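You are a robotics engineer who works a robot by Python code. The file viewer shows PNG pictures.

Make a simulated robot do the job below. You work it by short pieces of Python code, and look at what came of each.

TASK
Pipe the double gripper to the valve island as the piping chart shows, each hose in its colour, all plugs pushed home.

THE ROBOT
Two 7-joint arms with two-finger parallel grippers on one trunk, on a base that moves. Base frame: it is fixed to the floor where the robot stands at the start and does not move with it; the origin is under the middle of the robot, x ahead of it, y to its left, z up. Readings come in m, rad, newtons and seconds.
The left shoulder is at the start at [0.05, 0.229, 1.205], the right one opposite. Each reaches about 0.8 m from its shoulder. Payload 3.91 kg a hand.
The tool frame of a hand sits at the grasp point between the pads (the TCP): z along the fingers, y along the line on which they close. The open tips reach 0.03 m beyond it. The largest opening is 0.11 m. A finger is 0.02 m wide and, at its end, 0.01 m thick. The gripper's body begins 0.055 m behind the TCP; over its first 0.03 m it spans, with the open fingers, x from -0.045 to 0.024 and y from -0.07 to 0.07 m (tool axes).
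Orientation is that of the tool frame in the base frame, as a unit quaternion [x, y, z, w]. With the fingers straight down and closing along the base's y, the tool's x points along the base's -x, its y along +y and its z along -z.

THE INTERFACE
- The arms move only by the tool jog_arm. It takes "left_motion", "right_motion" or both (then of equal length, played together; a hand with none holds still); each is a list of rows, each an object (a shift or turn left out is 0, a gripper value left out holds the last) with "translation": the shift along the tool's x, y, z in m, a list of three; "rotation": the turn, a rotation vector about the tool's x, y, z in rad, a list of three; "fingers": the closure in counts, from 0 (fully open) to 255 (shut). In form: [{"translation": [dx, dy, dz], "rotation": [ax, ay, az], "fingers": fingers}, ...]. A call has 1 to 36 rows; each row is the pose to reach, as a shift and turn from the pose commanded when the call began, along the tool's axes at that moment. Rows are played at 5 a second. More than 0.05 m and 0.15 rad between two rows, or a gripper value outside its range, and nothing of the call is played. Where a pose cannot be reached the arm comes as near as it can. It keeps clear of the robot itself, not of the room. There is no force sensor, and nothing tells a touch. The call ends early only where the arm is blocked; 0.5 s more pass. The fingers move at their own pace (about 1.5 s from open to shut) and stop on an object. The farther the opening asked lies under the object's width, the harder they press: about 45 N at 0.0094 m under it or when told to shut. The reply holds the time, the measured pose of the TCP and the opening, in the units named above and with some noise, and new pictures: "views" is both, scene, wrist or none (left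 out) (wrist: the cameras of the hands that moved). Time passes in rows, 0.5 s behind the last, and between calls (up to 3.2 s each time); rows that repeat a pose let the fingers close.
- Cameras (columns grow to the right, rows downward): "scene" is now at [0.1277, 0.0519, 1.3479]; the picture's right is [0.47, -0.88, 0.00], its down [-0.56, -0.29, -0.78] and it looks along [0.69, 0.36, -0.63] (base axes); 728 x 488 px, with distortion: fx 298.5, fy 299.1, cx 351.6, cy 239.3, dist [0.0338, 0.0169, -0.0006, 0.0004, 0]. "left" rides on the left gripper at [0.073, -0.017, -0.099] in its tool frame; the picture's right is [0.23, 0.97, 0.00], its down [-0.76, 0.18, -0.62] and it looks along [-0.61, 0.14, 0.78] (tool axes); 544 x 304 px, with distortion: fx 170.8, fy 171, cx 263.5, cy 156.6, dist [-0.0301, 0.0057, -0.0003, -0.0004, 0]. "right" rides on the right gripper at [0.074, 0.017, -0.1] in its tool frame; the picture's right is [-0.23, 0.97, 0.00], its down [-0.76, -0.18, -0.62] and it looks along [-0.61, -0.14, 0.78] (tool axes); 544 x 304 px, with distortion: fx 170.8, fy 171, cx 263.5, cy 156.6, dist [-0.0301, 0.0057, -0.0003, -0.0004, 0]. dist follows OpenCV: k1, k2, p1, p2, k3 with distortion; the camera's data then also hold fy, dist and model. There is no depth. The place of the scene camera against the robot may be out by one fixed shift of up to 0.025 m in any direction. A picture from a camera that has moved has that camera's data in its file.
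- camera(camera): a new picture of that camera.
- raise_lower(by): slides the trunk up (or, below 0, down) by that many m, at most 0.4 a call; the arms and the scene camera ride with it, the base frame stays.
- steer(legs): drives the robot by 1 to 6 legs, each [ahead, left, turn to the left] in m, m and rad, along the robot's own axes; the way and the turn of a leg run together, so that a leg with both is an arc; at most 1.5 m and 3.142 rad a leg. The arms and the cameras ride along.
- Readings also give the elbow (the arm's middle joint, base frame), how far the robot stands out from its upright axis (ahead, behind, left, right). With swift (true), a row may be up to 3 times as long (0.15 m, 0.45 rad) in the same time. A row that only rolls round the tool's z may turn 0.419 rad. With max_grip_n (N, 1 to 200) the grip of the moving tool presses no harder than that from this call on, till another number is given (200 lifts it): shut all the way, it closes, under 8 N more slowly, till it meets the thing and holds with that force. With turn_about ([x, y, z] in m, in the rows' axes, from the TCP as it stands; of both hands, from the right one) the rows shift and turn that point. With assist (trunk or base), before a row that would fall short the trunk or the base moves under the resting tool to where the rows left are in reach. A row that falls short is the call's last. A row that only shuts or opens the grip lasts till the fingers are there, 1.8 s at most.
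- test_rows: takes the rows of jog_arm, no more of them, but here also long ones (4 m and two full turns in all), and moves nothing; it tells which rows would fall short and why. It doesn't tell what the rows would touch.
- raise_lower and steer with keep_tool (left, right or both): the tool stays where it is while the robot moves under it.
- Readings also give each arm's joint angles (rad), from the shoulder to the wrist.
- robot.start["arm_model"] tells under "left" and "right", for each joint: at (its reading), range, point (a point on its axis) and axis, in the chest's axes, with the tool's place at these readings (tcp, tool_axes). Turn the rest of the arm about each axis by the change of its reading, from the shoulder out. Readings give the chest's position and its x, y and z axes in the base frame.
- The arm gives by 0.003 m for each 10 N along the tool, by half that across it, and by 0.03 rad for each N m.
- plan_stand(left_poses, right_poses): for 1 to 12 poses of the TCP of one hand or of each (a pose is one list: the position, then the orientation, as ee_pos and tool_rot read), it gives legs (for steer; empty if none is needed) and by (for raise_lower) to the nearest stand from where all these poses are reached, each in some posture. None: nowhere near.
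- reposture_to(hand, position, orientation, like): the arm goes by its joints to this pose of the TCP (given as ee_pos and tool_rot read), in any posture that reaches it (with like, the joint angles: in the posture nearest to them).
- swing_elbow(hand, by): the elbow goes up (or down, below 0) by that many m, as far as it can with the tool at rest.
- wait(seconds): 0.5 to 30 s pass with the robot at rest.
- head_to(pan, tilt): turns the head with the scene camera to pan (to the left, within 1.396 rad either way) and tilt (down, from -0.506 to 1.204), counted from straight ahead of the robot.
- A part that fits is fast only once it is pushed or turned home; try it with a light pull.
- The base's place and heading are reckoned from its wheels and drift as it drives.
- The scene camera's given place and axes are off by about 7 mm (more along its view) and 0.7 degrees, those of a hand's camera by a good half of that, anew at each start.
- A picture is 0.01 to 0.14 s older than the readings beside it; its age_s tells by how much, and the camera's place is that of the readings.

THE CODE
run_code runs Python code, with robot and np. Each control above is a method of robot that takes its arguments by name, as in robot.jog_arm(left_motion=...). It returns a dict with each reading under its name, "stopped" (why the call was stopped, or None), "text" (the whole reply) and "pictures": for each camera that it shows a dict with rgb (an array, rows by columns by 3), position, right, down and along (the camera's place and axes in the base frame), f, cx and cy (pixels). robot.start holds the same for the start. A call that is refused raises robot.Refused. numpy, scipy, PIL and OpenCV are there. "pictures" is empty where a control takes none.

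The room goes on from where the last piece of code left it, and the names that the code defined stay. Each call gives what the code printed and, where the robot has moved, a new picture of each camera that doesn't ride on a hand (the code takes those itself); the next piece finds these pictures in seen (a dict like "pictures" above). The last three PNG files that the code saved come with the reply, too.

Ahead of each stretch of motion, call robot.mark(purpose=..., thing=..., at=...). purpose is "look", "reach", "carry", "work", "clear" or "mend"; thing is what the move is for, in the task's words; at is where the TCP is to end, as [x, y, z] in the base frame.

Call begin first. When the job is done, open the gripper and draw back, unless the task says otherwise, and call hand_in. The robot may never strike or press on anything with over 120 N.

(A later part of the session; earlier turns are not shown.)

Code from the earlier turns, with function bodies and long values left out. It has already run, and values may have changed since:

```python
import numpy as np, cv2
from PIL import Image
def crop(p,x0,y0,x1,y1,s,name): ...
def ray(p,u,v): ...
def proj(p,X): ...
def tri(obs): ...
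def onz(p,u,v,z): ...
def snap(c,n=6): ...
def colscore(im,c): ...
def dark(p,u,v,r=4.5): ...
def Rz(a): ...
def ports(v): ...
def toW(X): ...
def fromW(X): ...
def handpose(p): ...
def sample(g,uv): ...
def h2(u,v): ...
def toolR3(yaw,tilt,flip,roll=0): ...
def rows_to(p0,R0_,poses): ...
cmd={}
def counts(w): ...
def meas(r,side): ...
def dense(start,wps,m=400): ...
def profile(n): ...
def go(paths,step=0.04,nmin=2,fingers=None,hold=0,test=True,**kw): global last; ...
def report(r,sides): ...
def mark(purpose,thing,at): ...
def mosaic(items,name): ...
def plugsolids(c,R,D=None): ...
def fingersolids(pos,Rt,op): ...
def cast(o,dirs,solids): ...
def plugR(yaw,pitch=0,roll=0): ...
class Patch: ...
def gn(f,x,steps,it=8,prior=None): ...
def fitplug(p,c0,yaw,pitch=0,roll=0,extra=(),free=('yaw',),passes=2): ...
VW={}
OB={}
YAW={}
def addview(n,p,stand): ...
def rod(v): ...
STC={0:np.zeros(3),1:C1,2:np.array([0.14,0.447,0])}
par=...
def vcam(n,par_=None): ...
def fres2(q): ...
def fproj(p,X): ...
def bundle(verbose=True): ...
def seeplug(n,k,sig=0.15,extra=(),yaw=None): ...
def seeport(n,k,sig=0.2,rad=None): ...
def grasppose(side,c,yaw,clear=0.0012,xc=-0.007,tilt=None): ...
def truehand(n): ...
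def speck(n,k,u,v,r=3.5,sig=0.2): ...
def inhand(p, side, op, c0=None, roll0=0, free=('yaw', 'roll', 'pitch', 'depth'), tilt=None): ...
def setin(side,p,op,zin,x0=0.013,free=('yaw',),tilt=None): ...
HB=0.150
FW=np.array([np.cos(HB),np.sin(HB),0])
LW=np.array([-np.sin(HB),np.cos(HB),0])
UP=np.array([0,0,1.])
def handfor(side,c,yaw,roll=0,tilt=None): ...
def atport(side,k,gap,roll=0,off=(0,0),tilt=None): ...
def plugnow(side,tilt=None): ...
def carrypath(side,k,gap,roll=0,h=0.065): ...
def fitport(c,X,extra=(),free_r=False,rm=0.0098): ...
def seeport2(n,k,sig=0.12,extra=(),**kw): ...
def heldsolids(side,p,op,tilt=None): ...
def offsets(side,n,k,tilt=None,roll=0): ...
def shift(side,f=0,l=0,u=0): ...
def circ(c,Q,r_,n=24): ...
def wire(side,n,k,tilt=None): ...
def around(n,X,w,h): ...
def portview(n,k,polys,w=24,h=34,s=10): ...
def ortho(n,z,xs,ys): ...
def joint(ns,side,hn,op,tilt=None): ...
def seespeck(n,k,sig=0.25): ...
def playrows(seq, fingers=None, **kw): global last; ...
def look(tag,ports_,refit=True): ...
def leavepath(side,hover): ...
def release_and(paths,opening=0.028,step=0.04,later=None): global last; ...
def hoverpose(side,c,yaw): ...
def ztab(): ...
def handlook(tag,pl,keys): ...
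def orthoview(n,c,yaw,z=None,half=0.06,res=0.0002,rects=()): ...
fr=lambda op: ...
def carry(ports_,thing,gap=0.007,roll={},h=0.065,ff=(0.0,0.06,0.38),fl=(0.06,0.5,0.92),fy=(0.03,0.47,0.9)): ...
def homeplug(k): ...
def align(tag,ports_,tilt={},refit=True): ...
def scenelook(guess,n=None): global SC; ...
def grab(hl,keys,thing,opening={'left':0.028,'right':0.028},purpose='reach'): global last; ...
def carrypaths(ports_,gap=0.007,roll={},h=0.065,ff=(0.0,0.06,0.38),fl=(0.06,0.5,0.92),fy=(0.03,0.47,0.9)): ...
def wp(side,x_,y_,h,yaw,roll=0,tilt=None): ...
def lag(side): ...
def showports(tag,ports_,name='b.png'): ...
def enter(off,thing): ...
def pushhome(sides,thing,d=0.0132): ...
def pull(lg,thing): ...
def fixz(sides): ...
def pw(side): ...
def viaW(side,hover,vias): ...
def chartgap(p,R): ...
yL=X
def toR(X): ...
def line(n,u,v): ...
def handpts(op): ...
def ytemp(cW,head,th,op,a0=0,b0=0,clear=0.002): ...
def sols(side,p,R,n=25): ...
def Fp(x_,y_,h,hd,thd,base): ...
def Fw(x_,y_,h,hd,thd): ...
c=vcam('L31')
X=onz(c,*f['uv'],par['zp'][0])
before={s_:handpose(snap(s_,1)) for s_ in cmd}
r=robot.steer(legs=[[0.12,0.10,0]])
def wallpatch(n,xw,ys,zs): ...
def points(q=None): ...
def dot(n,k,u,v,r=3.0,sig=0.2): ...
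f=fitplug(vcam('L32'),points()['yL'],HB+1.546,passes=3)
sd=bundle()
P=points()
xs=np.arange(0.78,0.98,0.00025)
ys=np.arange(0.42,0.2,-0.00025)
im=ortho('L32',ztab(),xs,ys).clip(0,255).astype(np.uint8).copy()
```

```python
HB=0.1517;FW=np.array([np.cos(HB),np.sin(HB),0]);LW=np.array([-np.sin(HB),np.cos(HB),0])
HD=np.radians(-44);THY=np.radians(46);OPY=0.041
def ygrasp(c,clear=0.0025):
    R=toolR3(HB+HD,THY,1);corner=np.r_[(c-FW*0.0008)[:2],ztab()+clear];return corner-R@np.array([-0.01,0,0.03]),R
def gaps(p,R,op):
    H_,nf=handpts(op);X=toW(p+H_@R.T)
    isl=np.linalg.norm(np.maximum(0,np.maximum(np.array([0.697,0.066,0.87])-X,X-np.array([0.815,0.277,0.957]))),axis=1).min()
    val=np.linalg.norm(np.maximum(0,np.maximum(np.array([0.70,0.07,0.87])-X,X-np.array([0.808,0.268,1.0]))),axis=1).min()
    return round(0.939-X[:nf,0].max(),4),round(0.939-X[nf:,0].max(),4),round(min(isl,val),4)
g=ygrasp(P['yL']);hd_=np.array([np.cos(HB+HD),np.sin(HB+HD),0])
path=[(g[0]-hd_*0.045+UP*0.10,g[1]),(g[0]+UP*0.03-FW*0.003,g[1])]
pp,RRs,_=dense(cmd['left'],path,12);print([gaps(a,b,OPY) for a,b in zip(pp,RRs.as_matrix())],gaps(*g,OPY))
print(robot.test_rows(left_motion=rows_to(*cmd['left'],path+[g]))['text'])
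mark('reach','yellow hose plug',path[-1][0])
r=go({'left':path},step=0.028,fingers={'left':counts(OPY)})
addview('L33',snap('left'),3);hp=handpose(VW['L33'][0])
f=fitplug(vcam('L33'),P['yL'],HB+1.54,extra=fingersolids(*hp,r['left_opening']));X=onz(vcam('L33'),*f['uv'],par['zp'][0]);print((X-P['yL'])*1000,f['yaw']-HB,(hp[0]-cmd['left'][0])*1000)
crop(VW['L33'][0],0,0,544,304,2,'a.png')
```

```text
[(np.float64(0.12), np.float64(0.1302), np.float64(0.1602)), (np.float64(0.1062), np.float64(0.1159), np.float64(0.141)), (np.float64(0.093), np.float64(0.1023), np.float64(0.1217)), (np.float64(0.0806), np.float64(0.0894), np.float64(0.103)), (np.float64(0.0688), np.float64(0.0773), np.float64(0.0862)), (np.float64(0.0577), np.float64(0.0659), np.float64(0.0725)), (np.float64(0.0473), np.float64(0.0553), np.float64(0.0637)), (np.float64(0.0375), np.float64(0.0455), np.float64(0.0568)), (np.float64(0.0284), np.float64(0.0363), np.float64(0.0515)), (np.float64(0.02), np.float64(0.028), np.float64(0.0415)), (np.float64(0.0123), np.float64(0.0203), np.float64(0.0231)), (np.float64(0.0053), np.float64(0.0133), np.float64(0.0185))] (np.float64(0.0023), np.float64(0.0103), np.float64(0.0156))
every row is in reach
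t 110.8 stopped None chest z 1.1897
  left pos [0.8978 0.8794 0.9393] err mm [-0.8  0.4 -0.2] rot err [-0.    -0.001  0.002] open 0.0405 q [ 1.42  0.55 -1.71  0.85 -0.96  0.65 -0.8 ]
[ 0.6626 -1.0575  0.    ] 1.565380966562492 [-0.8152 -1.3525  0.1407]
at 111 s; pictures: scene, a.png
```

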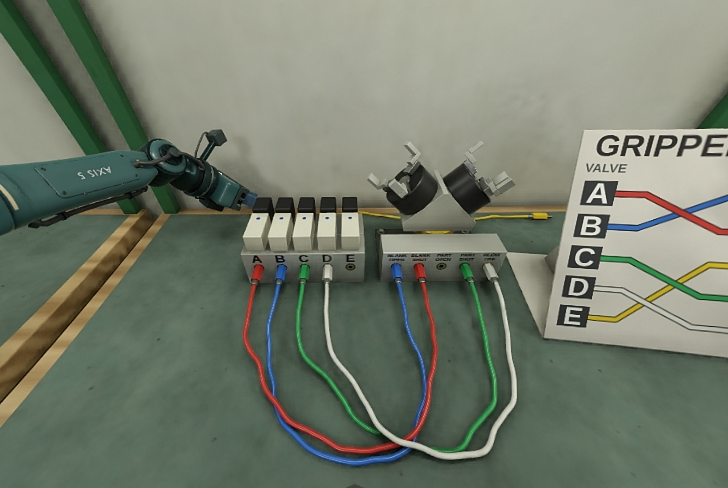

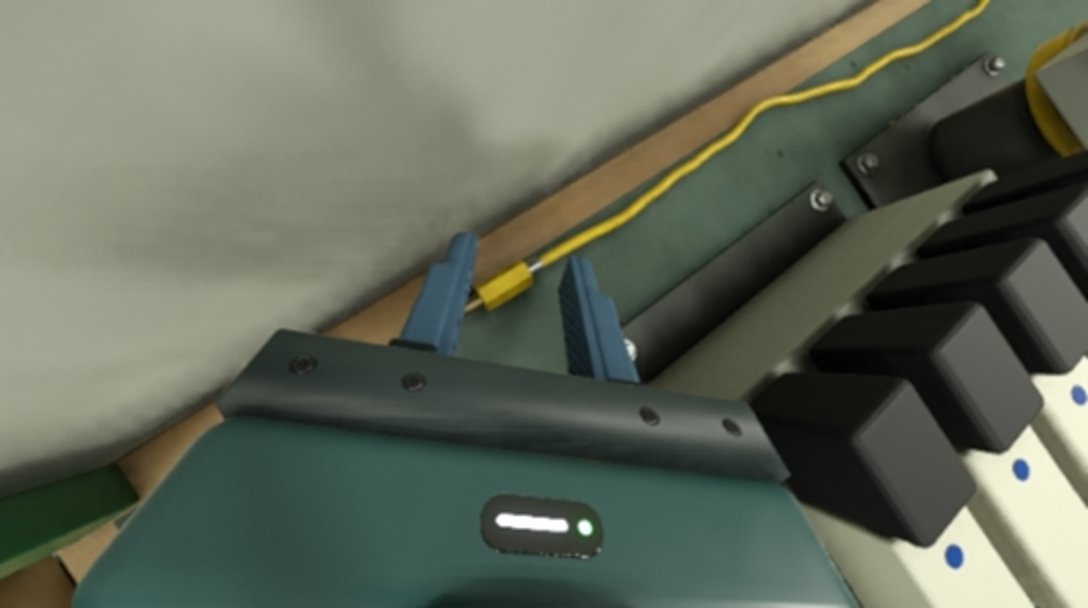

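```python
g=ygrasp(X,0.0022);g=(g[0]+np.array([0.0006,0.0008,0]),g[1])
mark('reach','yellow hose plug',g[0])
r=go({'left':[(g[0]+UP*0.016,g[1]),g]},step=0.009)
addview('L34',snap('left'),3);hp=handpose(VW['L34'][0])
f=fitplug(vcam('L34'),X,HB+1.56,extra=fingersolids(*hp,r['left_opening']));X2=onz(vcam('L34'),*f['uv'],par['zp'][0]);print((X2-X)*1000,f['yaw']-HB,(hp[0]-cmd['left'][0])*1000)
print('plug from finger corner (a,b)',((X2-(hp[0]+hp[1]@[-.01,0,.03]))@Rz(HB+HD))*1000)
crop(VW['L34'][0],180,80,340,190,8,'a.png')
```

```text
t 112.1 stopped None chest z 1.1897
  left pos [0.9037 0.8794 0.9105] err mm [0.9 0.2 1.3] rot err [ 0.    -0.002  0.001] open 0.0405 q [ 1.34  0.5  -1.66  0.74 -0.93  0.66 -0.9 ]
[-0.6146 -0.8688  0.    ] 1.5822415757496933 [-1.175  -1.3145  0.6104]
plug from finger corner (a,b) [0.7017 0.2067 4.4268]
at 112 s; pictures: scene, a.png
```

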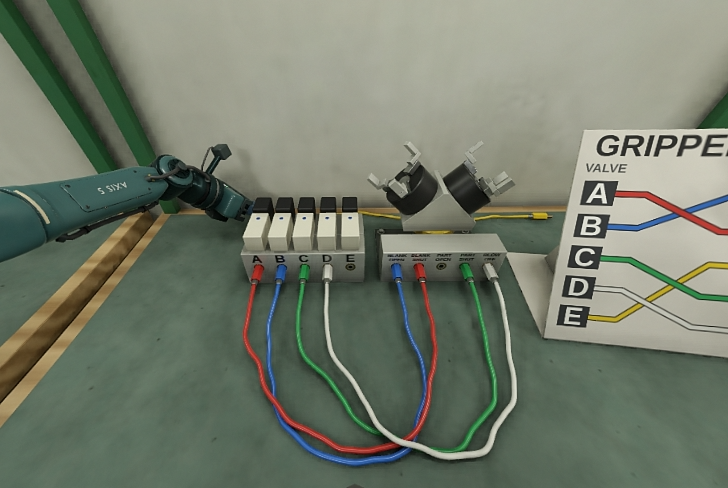

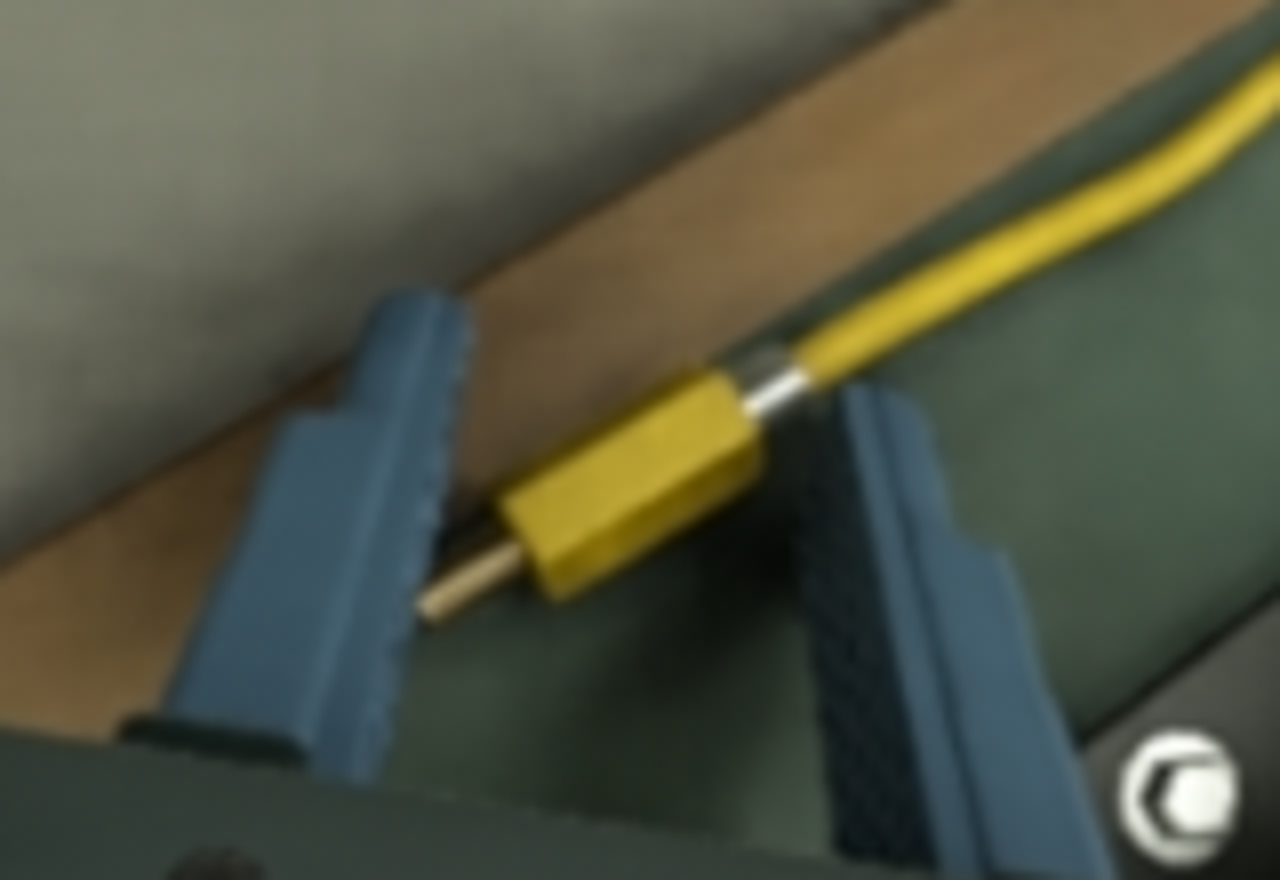

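```python
mark('reach','yellow hose plug',cmd['left'][0])
r=playrows({'left':[shift('left',0,0,-0.0006)]*4},fingers={'left':[255,None,None,None]})
L=snap('left');crop(L,180,80,340,190,8,'a.png')
```

```text
t 113.5 stopped None chest z 1.1897
  left pos [0.9014 0.8802 0.9123] err mm [-1.4  1.   3.7] rot err [-0.    -0.004  0.   ] open 0.0129 q [ 1.35  0.5  -1.66  0.74 -0.93  0.66 -0.9 ]
at 114 s; pictures: scene, a.png
```

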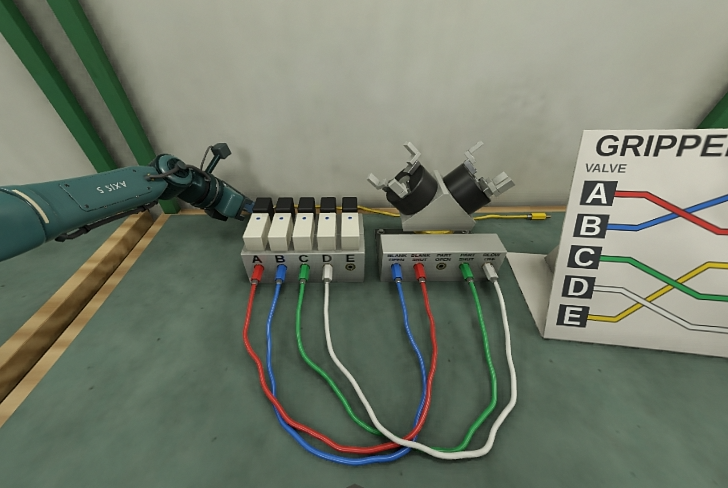

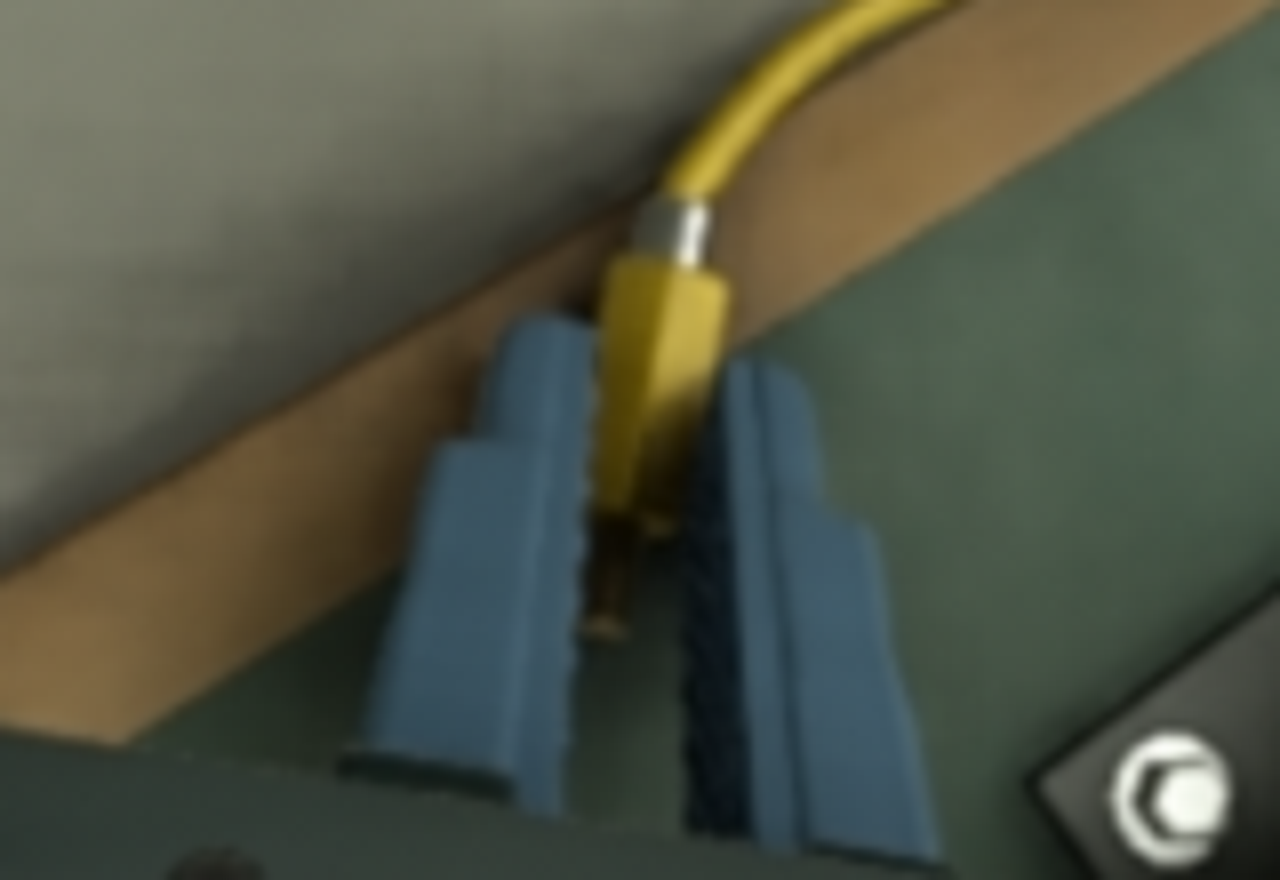

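```python
path=[(cmd['left'][0]+UP*0.035-FW*0.012+LW*0.012,cmd['left'][1]),Fw(0.84,0.40,0.17,-48,47),Fw(0.76,0.52,0.43,-55,53)]
pp,RRs,_=dense(cmd['left'],path,12);print([gaps(a,b,0.013) for a,b in zip(pp,RRs.as_matrix())][:5])
mark('carry','yellow hose',path[-1][0])
r=go({'left':path},step=0.028)
L=snap('left');crop(L,0,0,544,304,2,'a.png')
```

```text
[(np.float64(0.0109), np.float64(0.0091), np.float64(0.0162)), (np.float64(0.0252), np.float64(0.0233), np.float64(0.0226)), (np.float64(0.0409), np.float64(0.0383), np.float64(0.0605)), (np.float64(0.0571), np.float64(0.0532), np.float64(0.0896)), (np.float64(0.0729), np.float64(0.0673), np.float64(0.1146))]
t 118.1 stopped None chest z 1.1869
  left pos [0.7218 1.0841 1.3331] err mm [1.4 1.8 0. ] rot err [0.001 0.003 0.002] open 0.0129 q [ 2.12  0.84 -1.56  0.5  -0.88  1.73 -1.03]
at 118 s; pictures: scene, a.png
```

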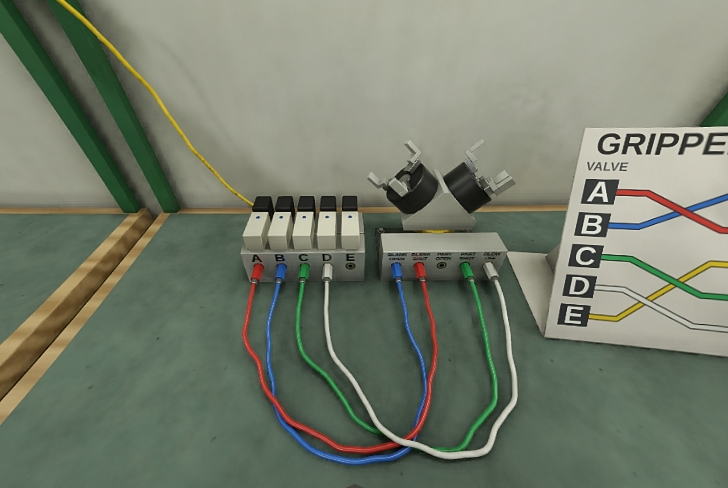

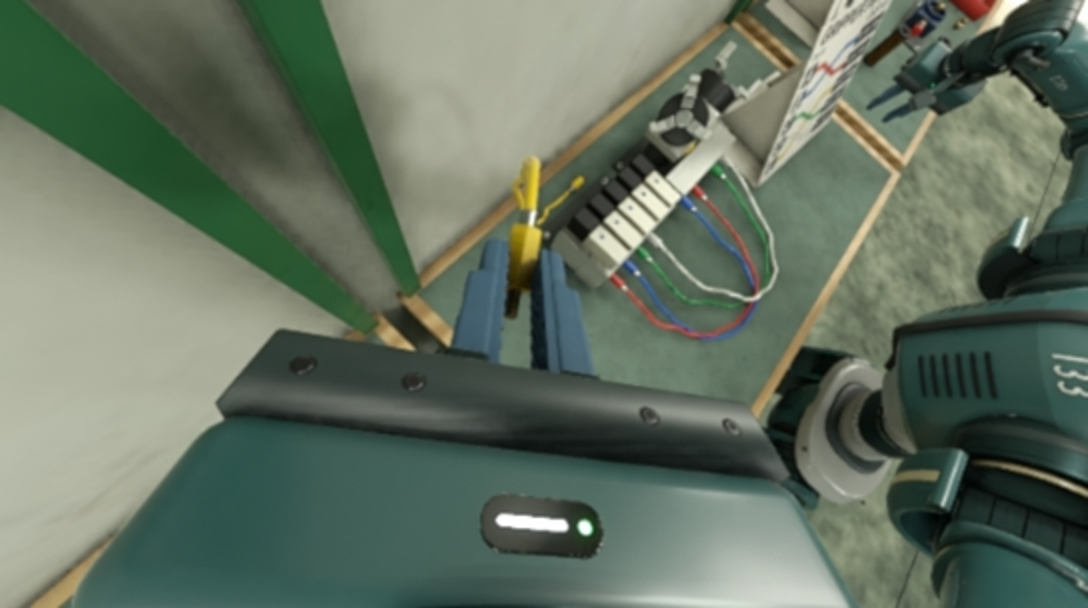

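```python
L['cam']='left';addview('L35',L,3);print('plug 2',toW(onz(vcam('L35'),*h2(578,182),0.886)))
z0=r['chest position'][2]
mark('carry','yellow hose',cmd['left'][0]+UP*0.085)
r=robot.raise_lower(by=0.085);last=r
for s_ in cmd:cmd[s_]=(cmd[s_][0]+UP*(r['chest position'][2]-z0),cmd[s_][1])
report(r,['left','right'])
path=[Fw(0.70,0.535,0.60,-47,58),Fw(0.56,0.55,0.65,-50,62)]
mark('carry','yellow hose',path[-1][0])
r=go({'left':path},step=0.024)
L=snap('left');addview('L36',L,3);addview('S36',snap('scene'),3);crop(L,0,0,544,304,2,'a.png')
```

```text
plug 2 [0.8689 0.1299 0.886 ]
t 120.7 stopped the arm was blocked (the scanner: something stands in the trunk's way); the commanded pose is now the measured one chest z 1.2484
  left pos [0.7211 1.0838 1.3941] err mm [ 0.7  1.5 -0.5] rot err [0.001 0.003 0.002] open 0.0129 q [ 2.12  0.84 -1.58  0.5  -0.86  1.72 -1.03]
  right pos [0.6431 0.1476 1.1306] err mm [ 0.7 -0.  -0.9] rot err [ 0.001  0.002 -0.   ] open 0.0305 q [ 1.78  1.58 -1.58  2.13 -1.83  1.9  -1.23]
t 124.2 stopped None chest z 1.2506
  left pos [0.5176 1.0831 1.5514] err mm [2.6 1.9 2. ] rot err [-0.004 -0.002 -0.001] open 0.0124 q [ 2.64  1.11 -1.52  0.82 -0.89  1.94 -0.58]
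at 125 s; pictures: scene, a.png
```

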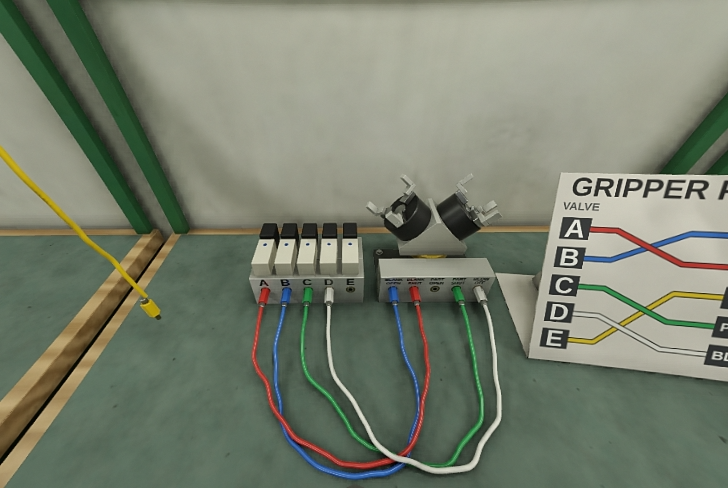

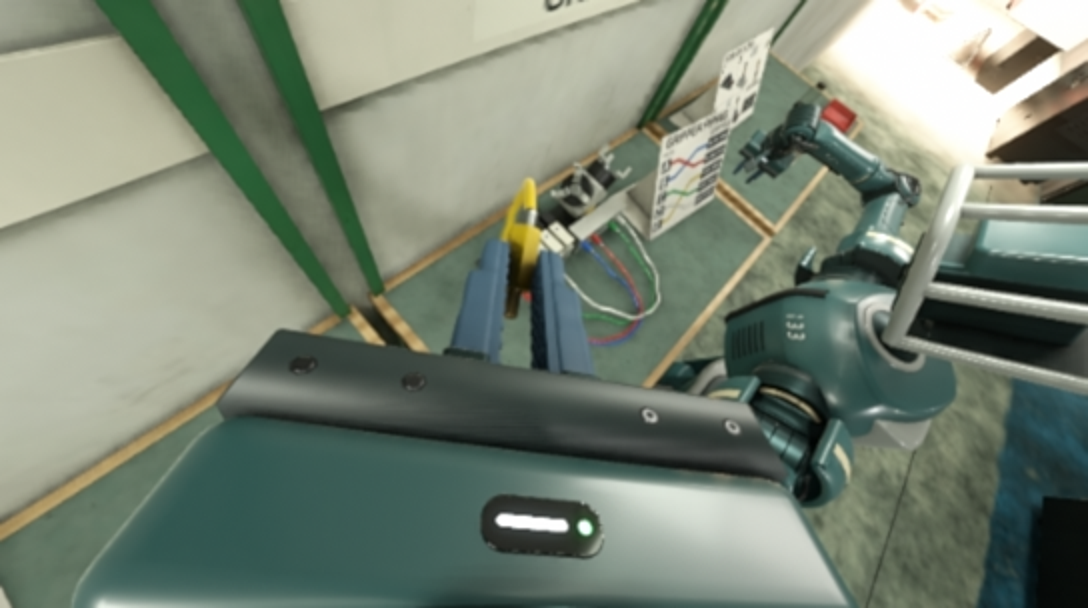

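```python
mosaic([(VW['L35'][0],(230,70,300,170),9),(VW['L36'][0],(230,70,300,170),9)],'a.png')
Rr_=snap('right');addview('R36',Rr_,3)
o,d_=ray(vcam('S36'),150.5,308);print('ray',[toW(o+d_*t).round(3) for t in(0.5,0.55,0.6,0.65)],toW(cmd['left'][0]))
crop(VW['S36'][0],110,260,190,340,9,'b.png')
```

```text
ray [array([0.586, 0.363, 1.026]), array([0.611, 0.39 , 0.992]), array([0.636, 0.417, 0.958]), array([0.661, 0.443, 0.924])] [0.5442 0.569  1.5494]
at 128 s; pictures: a.png, b.png
```

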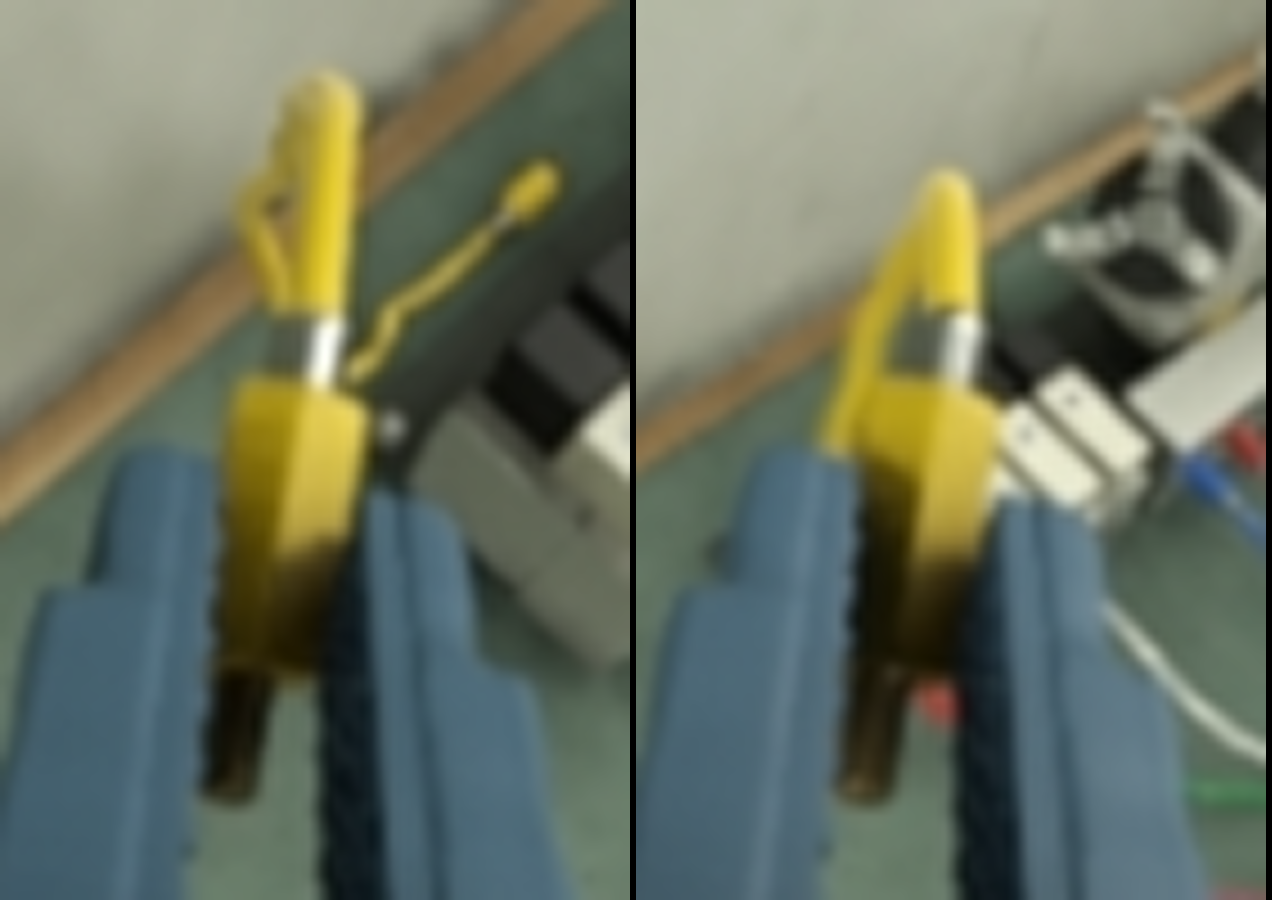

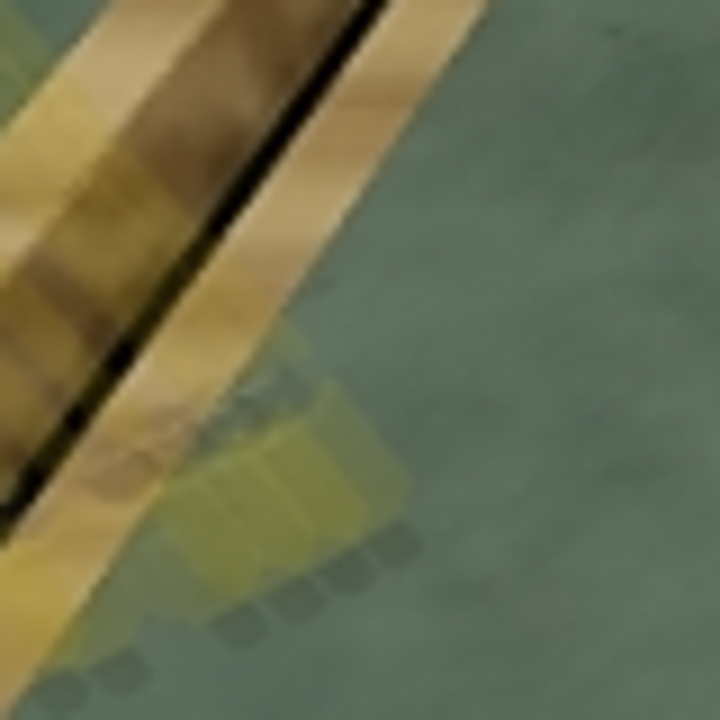

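```python
for i in range(2):
    p=robot.camera(camera='scene')['pictures']['scene'];p['cam']='scene';addview('S37',p,3);crop(p,0,0,728,488,1,'a%d.png'%i)
q=robot.camera(camera='left')['pictures']['left'];q['cam']='left';crop(q,0,0,544,304,2,'c.png')
```

```text
at 132 s; pictures: a0.png, a1.png, c.png
```

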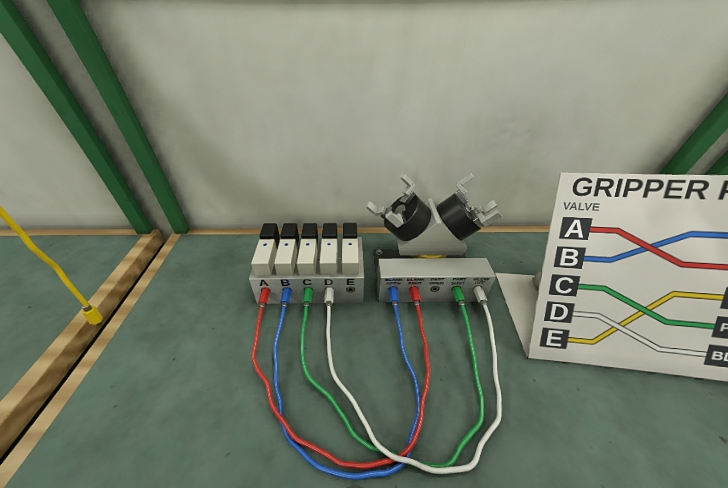

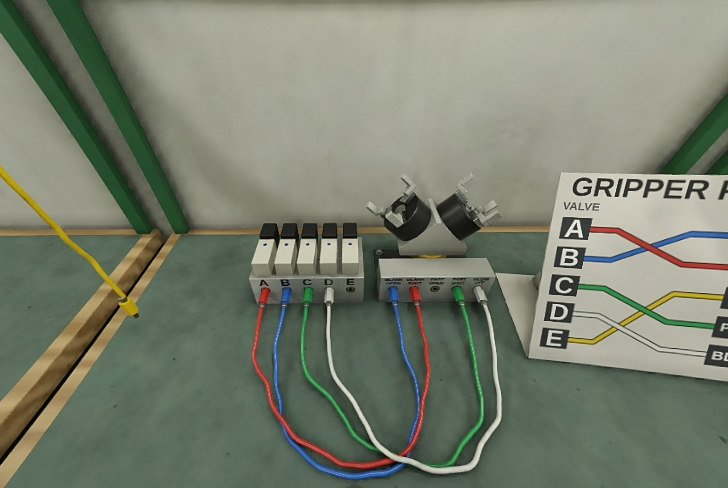

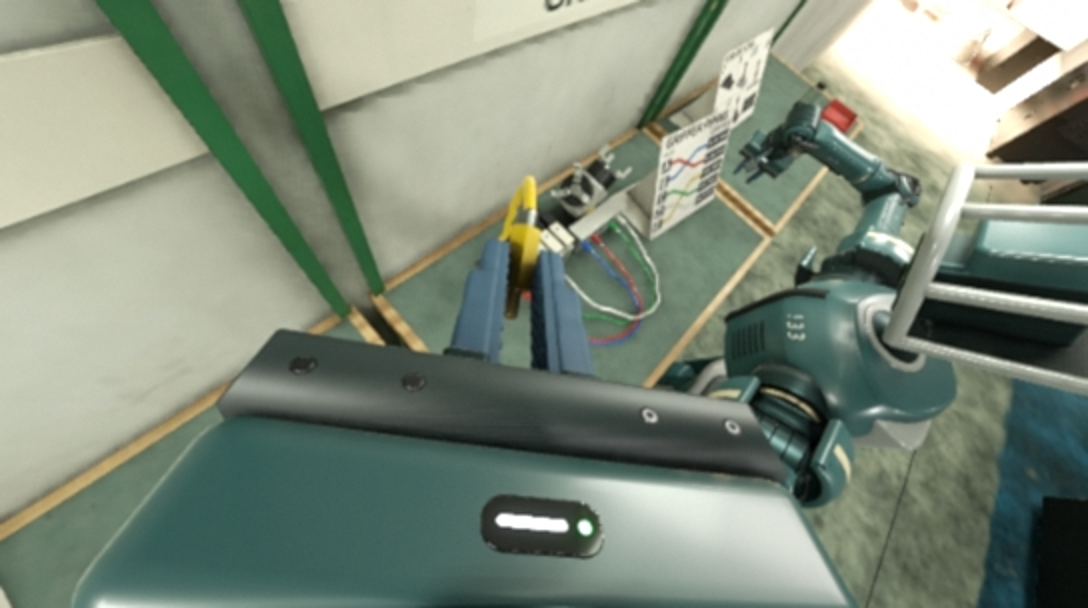

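```python
mark('carry','yellow hose',cmd['left'][0]-FW*0.113-LW*0.097)
r=robot.steer(legs=[[-0.113,-0.097,0]]);last=r;print(r['text'])
STAND=4;STC[4]=np.array([*r['chest position'][:2],0])
for s_ in cmd:
    p=robot.camera(camera=s_)['pictures'][s_];p['cam']=s_;a=handpose(p);m=meas(r,s_);cmd[s_]=((a[0]+m[0])/2,a[1])
print(toW(cmd['left'][0]),toW(cmd['right'][0]))
path=[Fw(0.40,0.22,0.68,-62,62),Fw(0.40,-0.17,0.675,-75,62)]
mark('carry','yellow hose',path[-1][0])
def profile(n,a=None):
    k=np.arange(n)+.5;a=a or RAMP or min(3,max(1,n/3));v=np.minimum(1,np.minimum((k+.3)/a,(n-k)/a));return np.cumsum(v)/v.sum()
RAMP=7.5   # one swing period of the hose, so the move adds no swing
r=go({'left':path,'right':[(cmd['right'][0]-LW*0.05-UP*0.04,cmd['right'][1])]},step=0.036);RAMP=None
```

```text
t: 134.0
left_ee_pos: [0.4211, 0.9728, 1.5505]
left_tool_rot: [0.802, -0.302, 0.482, 0.183]
left_opening: 0.0124
left_joint angles: [2.635, 1.108, -1.517, 0.815, -0.892, 1.936, -0.583]
left_elbow: [0.1837, 0.9567, 1.3902]
right_ee_pos: [0.5474, 0.0346, 1.1312]
right_tool_rot: [0.591, 0.784, -0.117, 0.151]
right_opening: 0.0305
right_joint angles: [1.782, 1.581, -1.581, 2.131, -1.831, 1.895, -1.223]
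right_elbow: [0.2938, -0.0748, 1.2561]
trunk travel left (down, up): [-0.471, 0.032]
robot x, y, heading: [0.14, 0.4503, 0.159]
stands out: [0.391, 0.295, 0.656, 0.6]
chest position: [0.142, 0.4466, 1.251]
chest axes: [[0.9875, 0.1578, -0.0002], [-0.1578, 0.9875, -0.0003], [0.0002, 0.0003, 1.0]]
head pan, tilt: [0.0, 0.721]
[0.4345 0.476  1.5501] [ 0.4145 -0.4694  1.1313]
t 139.4 stopped None chest z 1.252
  left pos [0.4747 0.3495 1.5741] err mm [-2.  -1.9 -0.3] rot err [ 0.002 -0.002 -0.002] open 0.0124 q [ 2.58  0.19 -1.46  1.27 -0.69  0.96  0.08]
  right pos [ 0.5524 -0.0145  1.0914] err mm [-2.4 -0.3  0.1] rot err [ 0.     0.001 -0.   ] open 0.0305 q [ 1.69  1.66 -1.63  2.04 -1.93  1.72 -1.36]
at 139 s; pictures: scene
```

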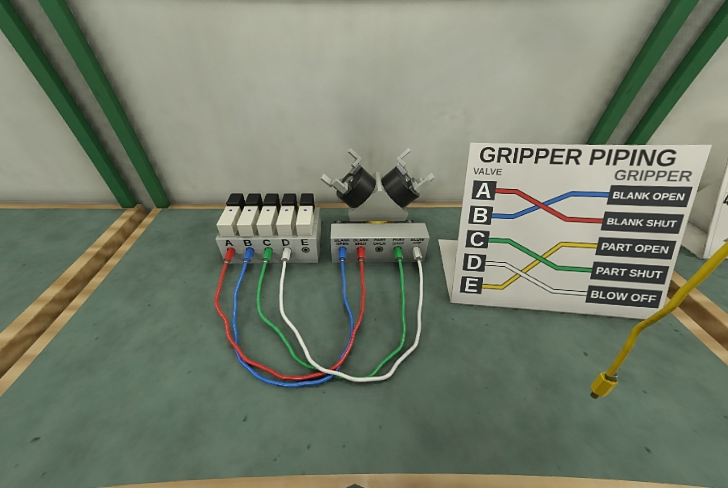

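```python
tr_=[]
for i in range(12):
    p=robot.camera(camera='scene')['pictures']['scene'];p['cam']='scene';addview('S38',p,4)
    m=(colscore(p['rgb'],'y')>60).astype(np.uint8);m[:330]=0;m[:,:450]=0
    m2=cv2.morphologyEx(m,cv2.MORPH_OPEN,np.ones((9,9),np.uint8));yy,xx=np.nonzero(m2)
    if len(xx):
        o,d_=ray(vcam('S38'),xx.mean(),yy.mean());tr_.append((xx.mean(),yy.mean()));print(np.round(tr_[-1]),len(xx),[toW(o+d_*(z-o[2])/d_[2]).round(3)[:2] for z in(0.93,0.97)])
q=robot.camera(camera='left')['pictures']['left'];crop(q,0,0,544,304,2,'c.png');crop(p,500,280,728,460,4,'a.png')
```

```text
[543. 363.] 202 [array([ 0.437, -0.287]), array([ 0.417, -0.261])]
[536. 356.] 179 [array([ 0.448, -0.283]), array([ 0.428, -0.257])]
[533. 352.] 169 [array([ 0.454, -0.282]), array([ 0.433, -0.256])]
[531. 349.] 167 [array([ 0.46 , -0.281]), array([ 0.438, -0.255])]
[528. 342.] 144 [array([ 0.471, -0.282]), array([ 0.449, -0.256])]
[527. 339.] 146 [array([ 0.477, -0.283]), array([ 0.453, -0.257])]
[527. 334.] 108 [array([ 0.484, -0.286]), array([ 0.46, -0.26])]
at 143 s; pictures: c.png, a.png
```

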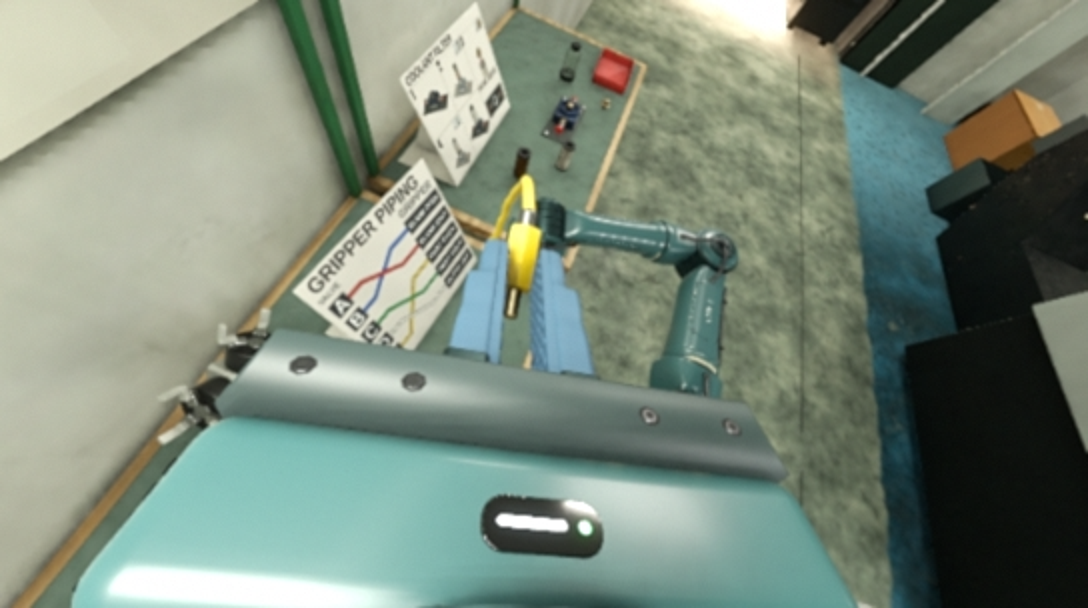

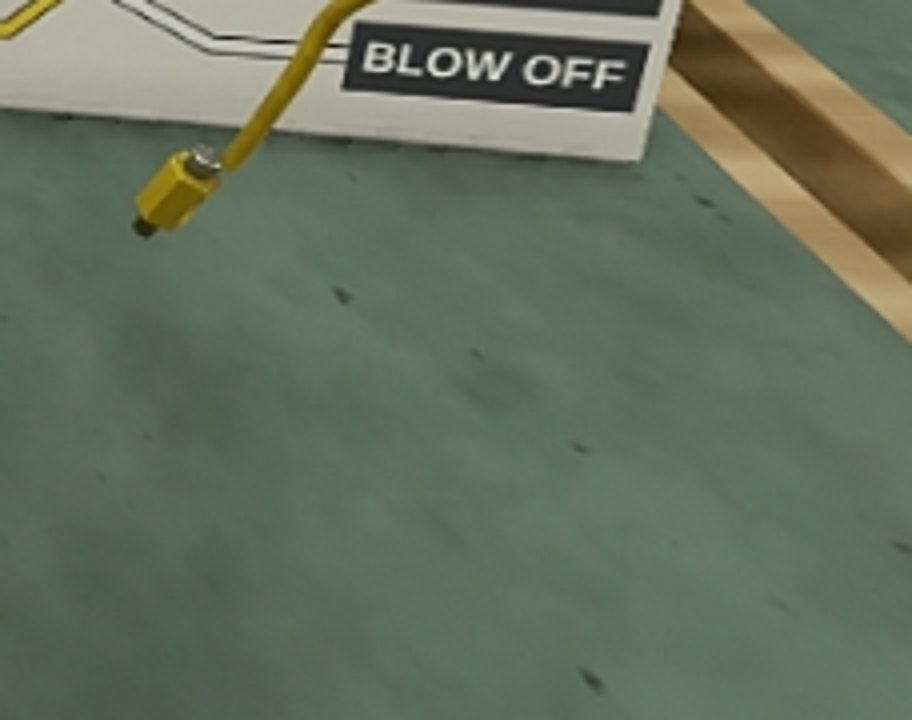

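```python
path=[Fw(0.40,-0.135,0.595,-80,60),Fw(0.39,0.0,0.49,-86,56),Fw(0.385,0.21,0.29,-90,50),Fw(0.385,0.365,0.09,-90,46),Fw(0.385,0.40,0.009,-90,46)]
mark('carry','yellow hose',path[-1][0])
RAMP=4
r=go({'left':path},step=0.034);RAMP=None
L=snap('left');addview('L39',L,4);crop(L,0,0,544,304,2,'a.png')
```

```text
t 149.8 stopped None chest z 1.251
  left pos [0.3794 0.9088 0.9152] err mm [-1.4 -0.8  0.5] rot err [0.001 0.001 0.002] open 0.0124 q [ 1.31  1.54 -1.99  1.55 -0.64  1.11 -2.09]
at 150 s; pictures: scene, a.png
```

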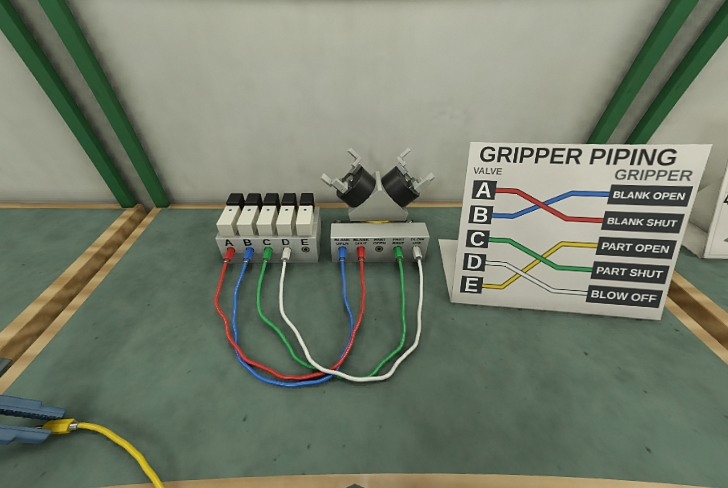

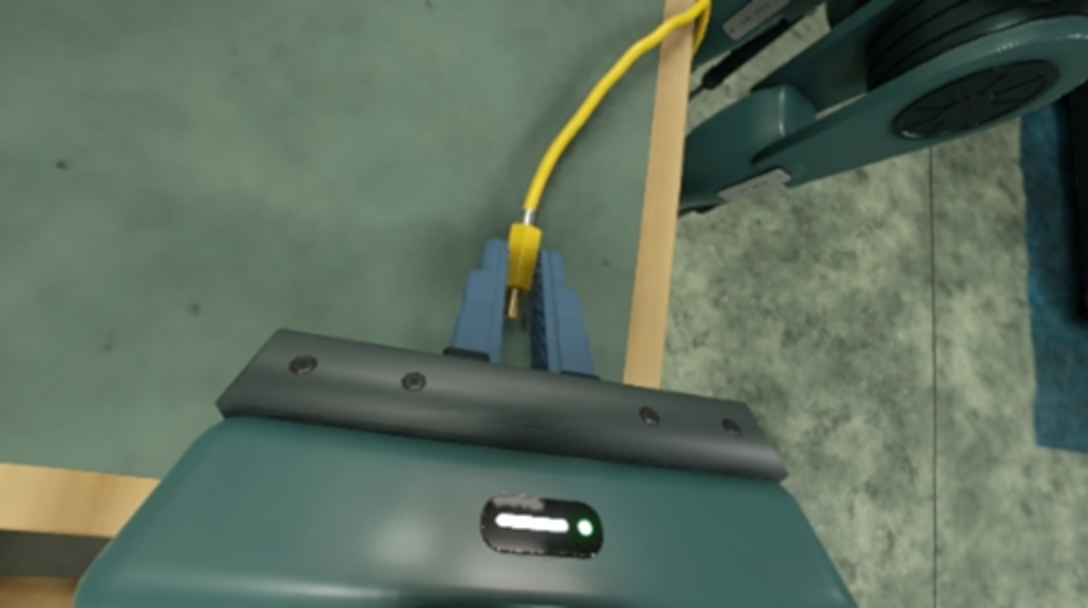

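```python
c=vcam('L39');print('hose at edge',toW(onz(c,*h2(690,14),0.883)))
path=[Fw(0.36,0.385,0.12,-90,48),Fw(0.285,0.345,0.40,-90,54),Fw(0.272,0.335,0.675,-90,62)]
mark('mend','yellow hose',path[-1][0])
RAMP=4
r=go({'left':path,'right':[(fromW([0.37,-0.60,1.06]),cmd['right'][1])]},step=0.032);RAMP=None
q=robot.camera(camera='left')['pictures']['left'];crop(q,0,0,544,304,2,'a.png')
```

```text
hose at edge [0.3059 0.2183 0.883 ]
t 156.2 stopped None chest z 1.2514
  left pos [0.2782 0.8313 1.5738] err mm [-0.3 -1.1 -0.6] rot err [0.002 0.004 0.001] open 0.0124 q [ 0.1   2.04  0.87  1.18  0.03  2.01 -0.6 ]
  right pos [ 0.5225 -0.1015  1.0604] err mm [-0.9 -0.8  0.4] rot err [ 0.     0.001 -0.   ] open 0.0305 q [ 1.71  1.86 -1.72  1.93 -2.    1.55 -1.62]
at 156 s; pictures: scene, a.png
```

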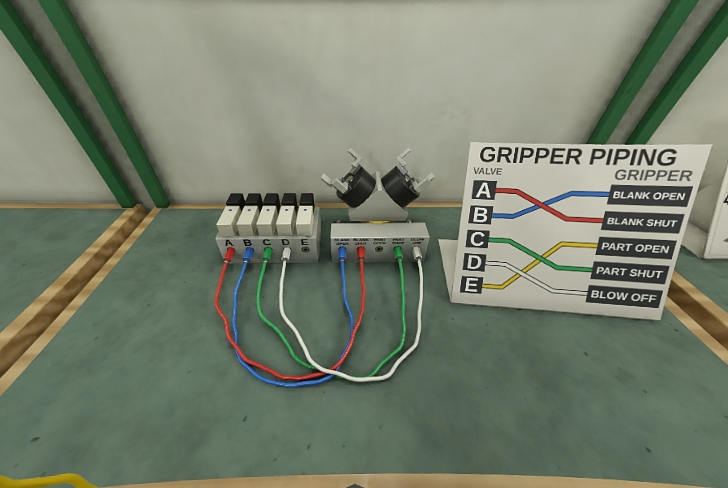

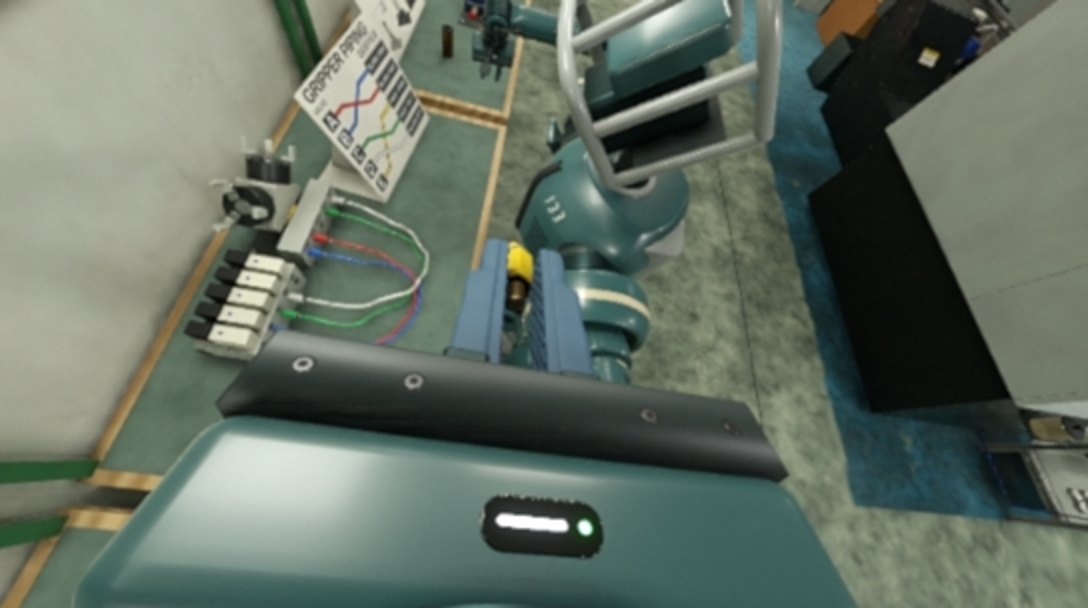

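```python
mark('look','yellow hose',cmd['left'][0])
r=robot.head_to(pan=0.5,tilt=1.05);last=r;print(r['left_opening'])
p=r['pictures']['scene'];crop(p,0,0,728,488,2,'b.png')
q=robot.camera(camera='left')['pictures']['left'];crop(q,225,100,300,195,10,'a.png')
```

```text
0.0124
at 158 s; pictures: scene, b.png, a.png
```

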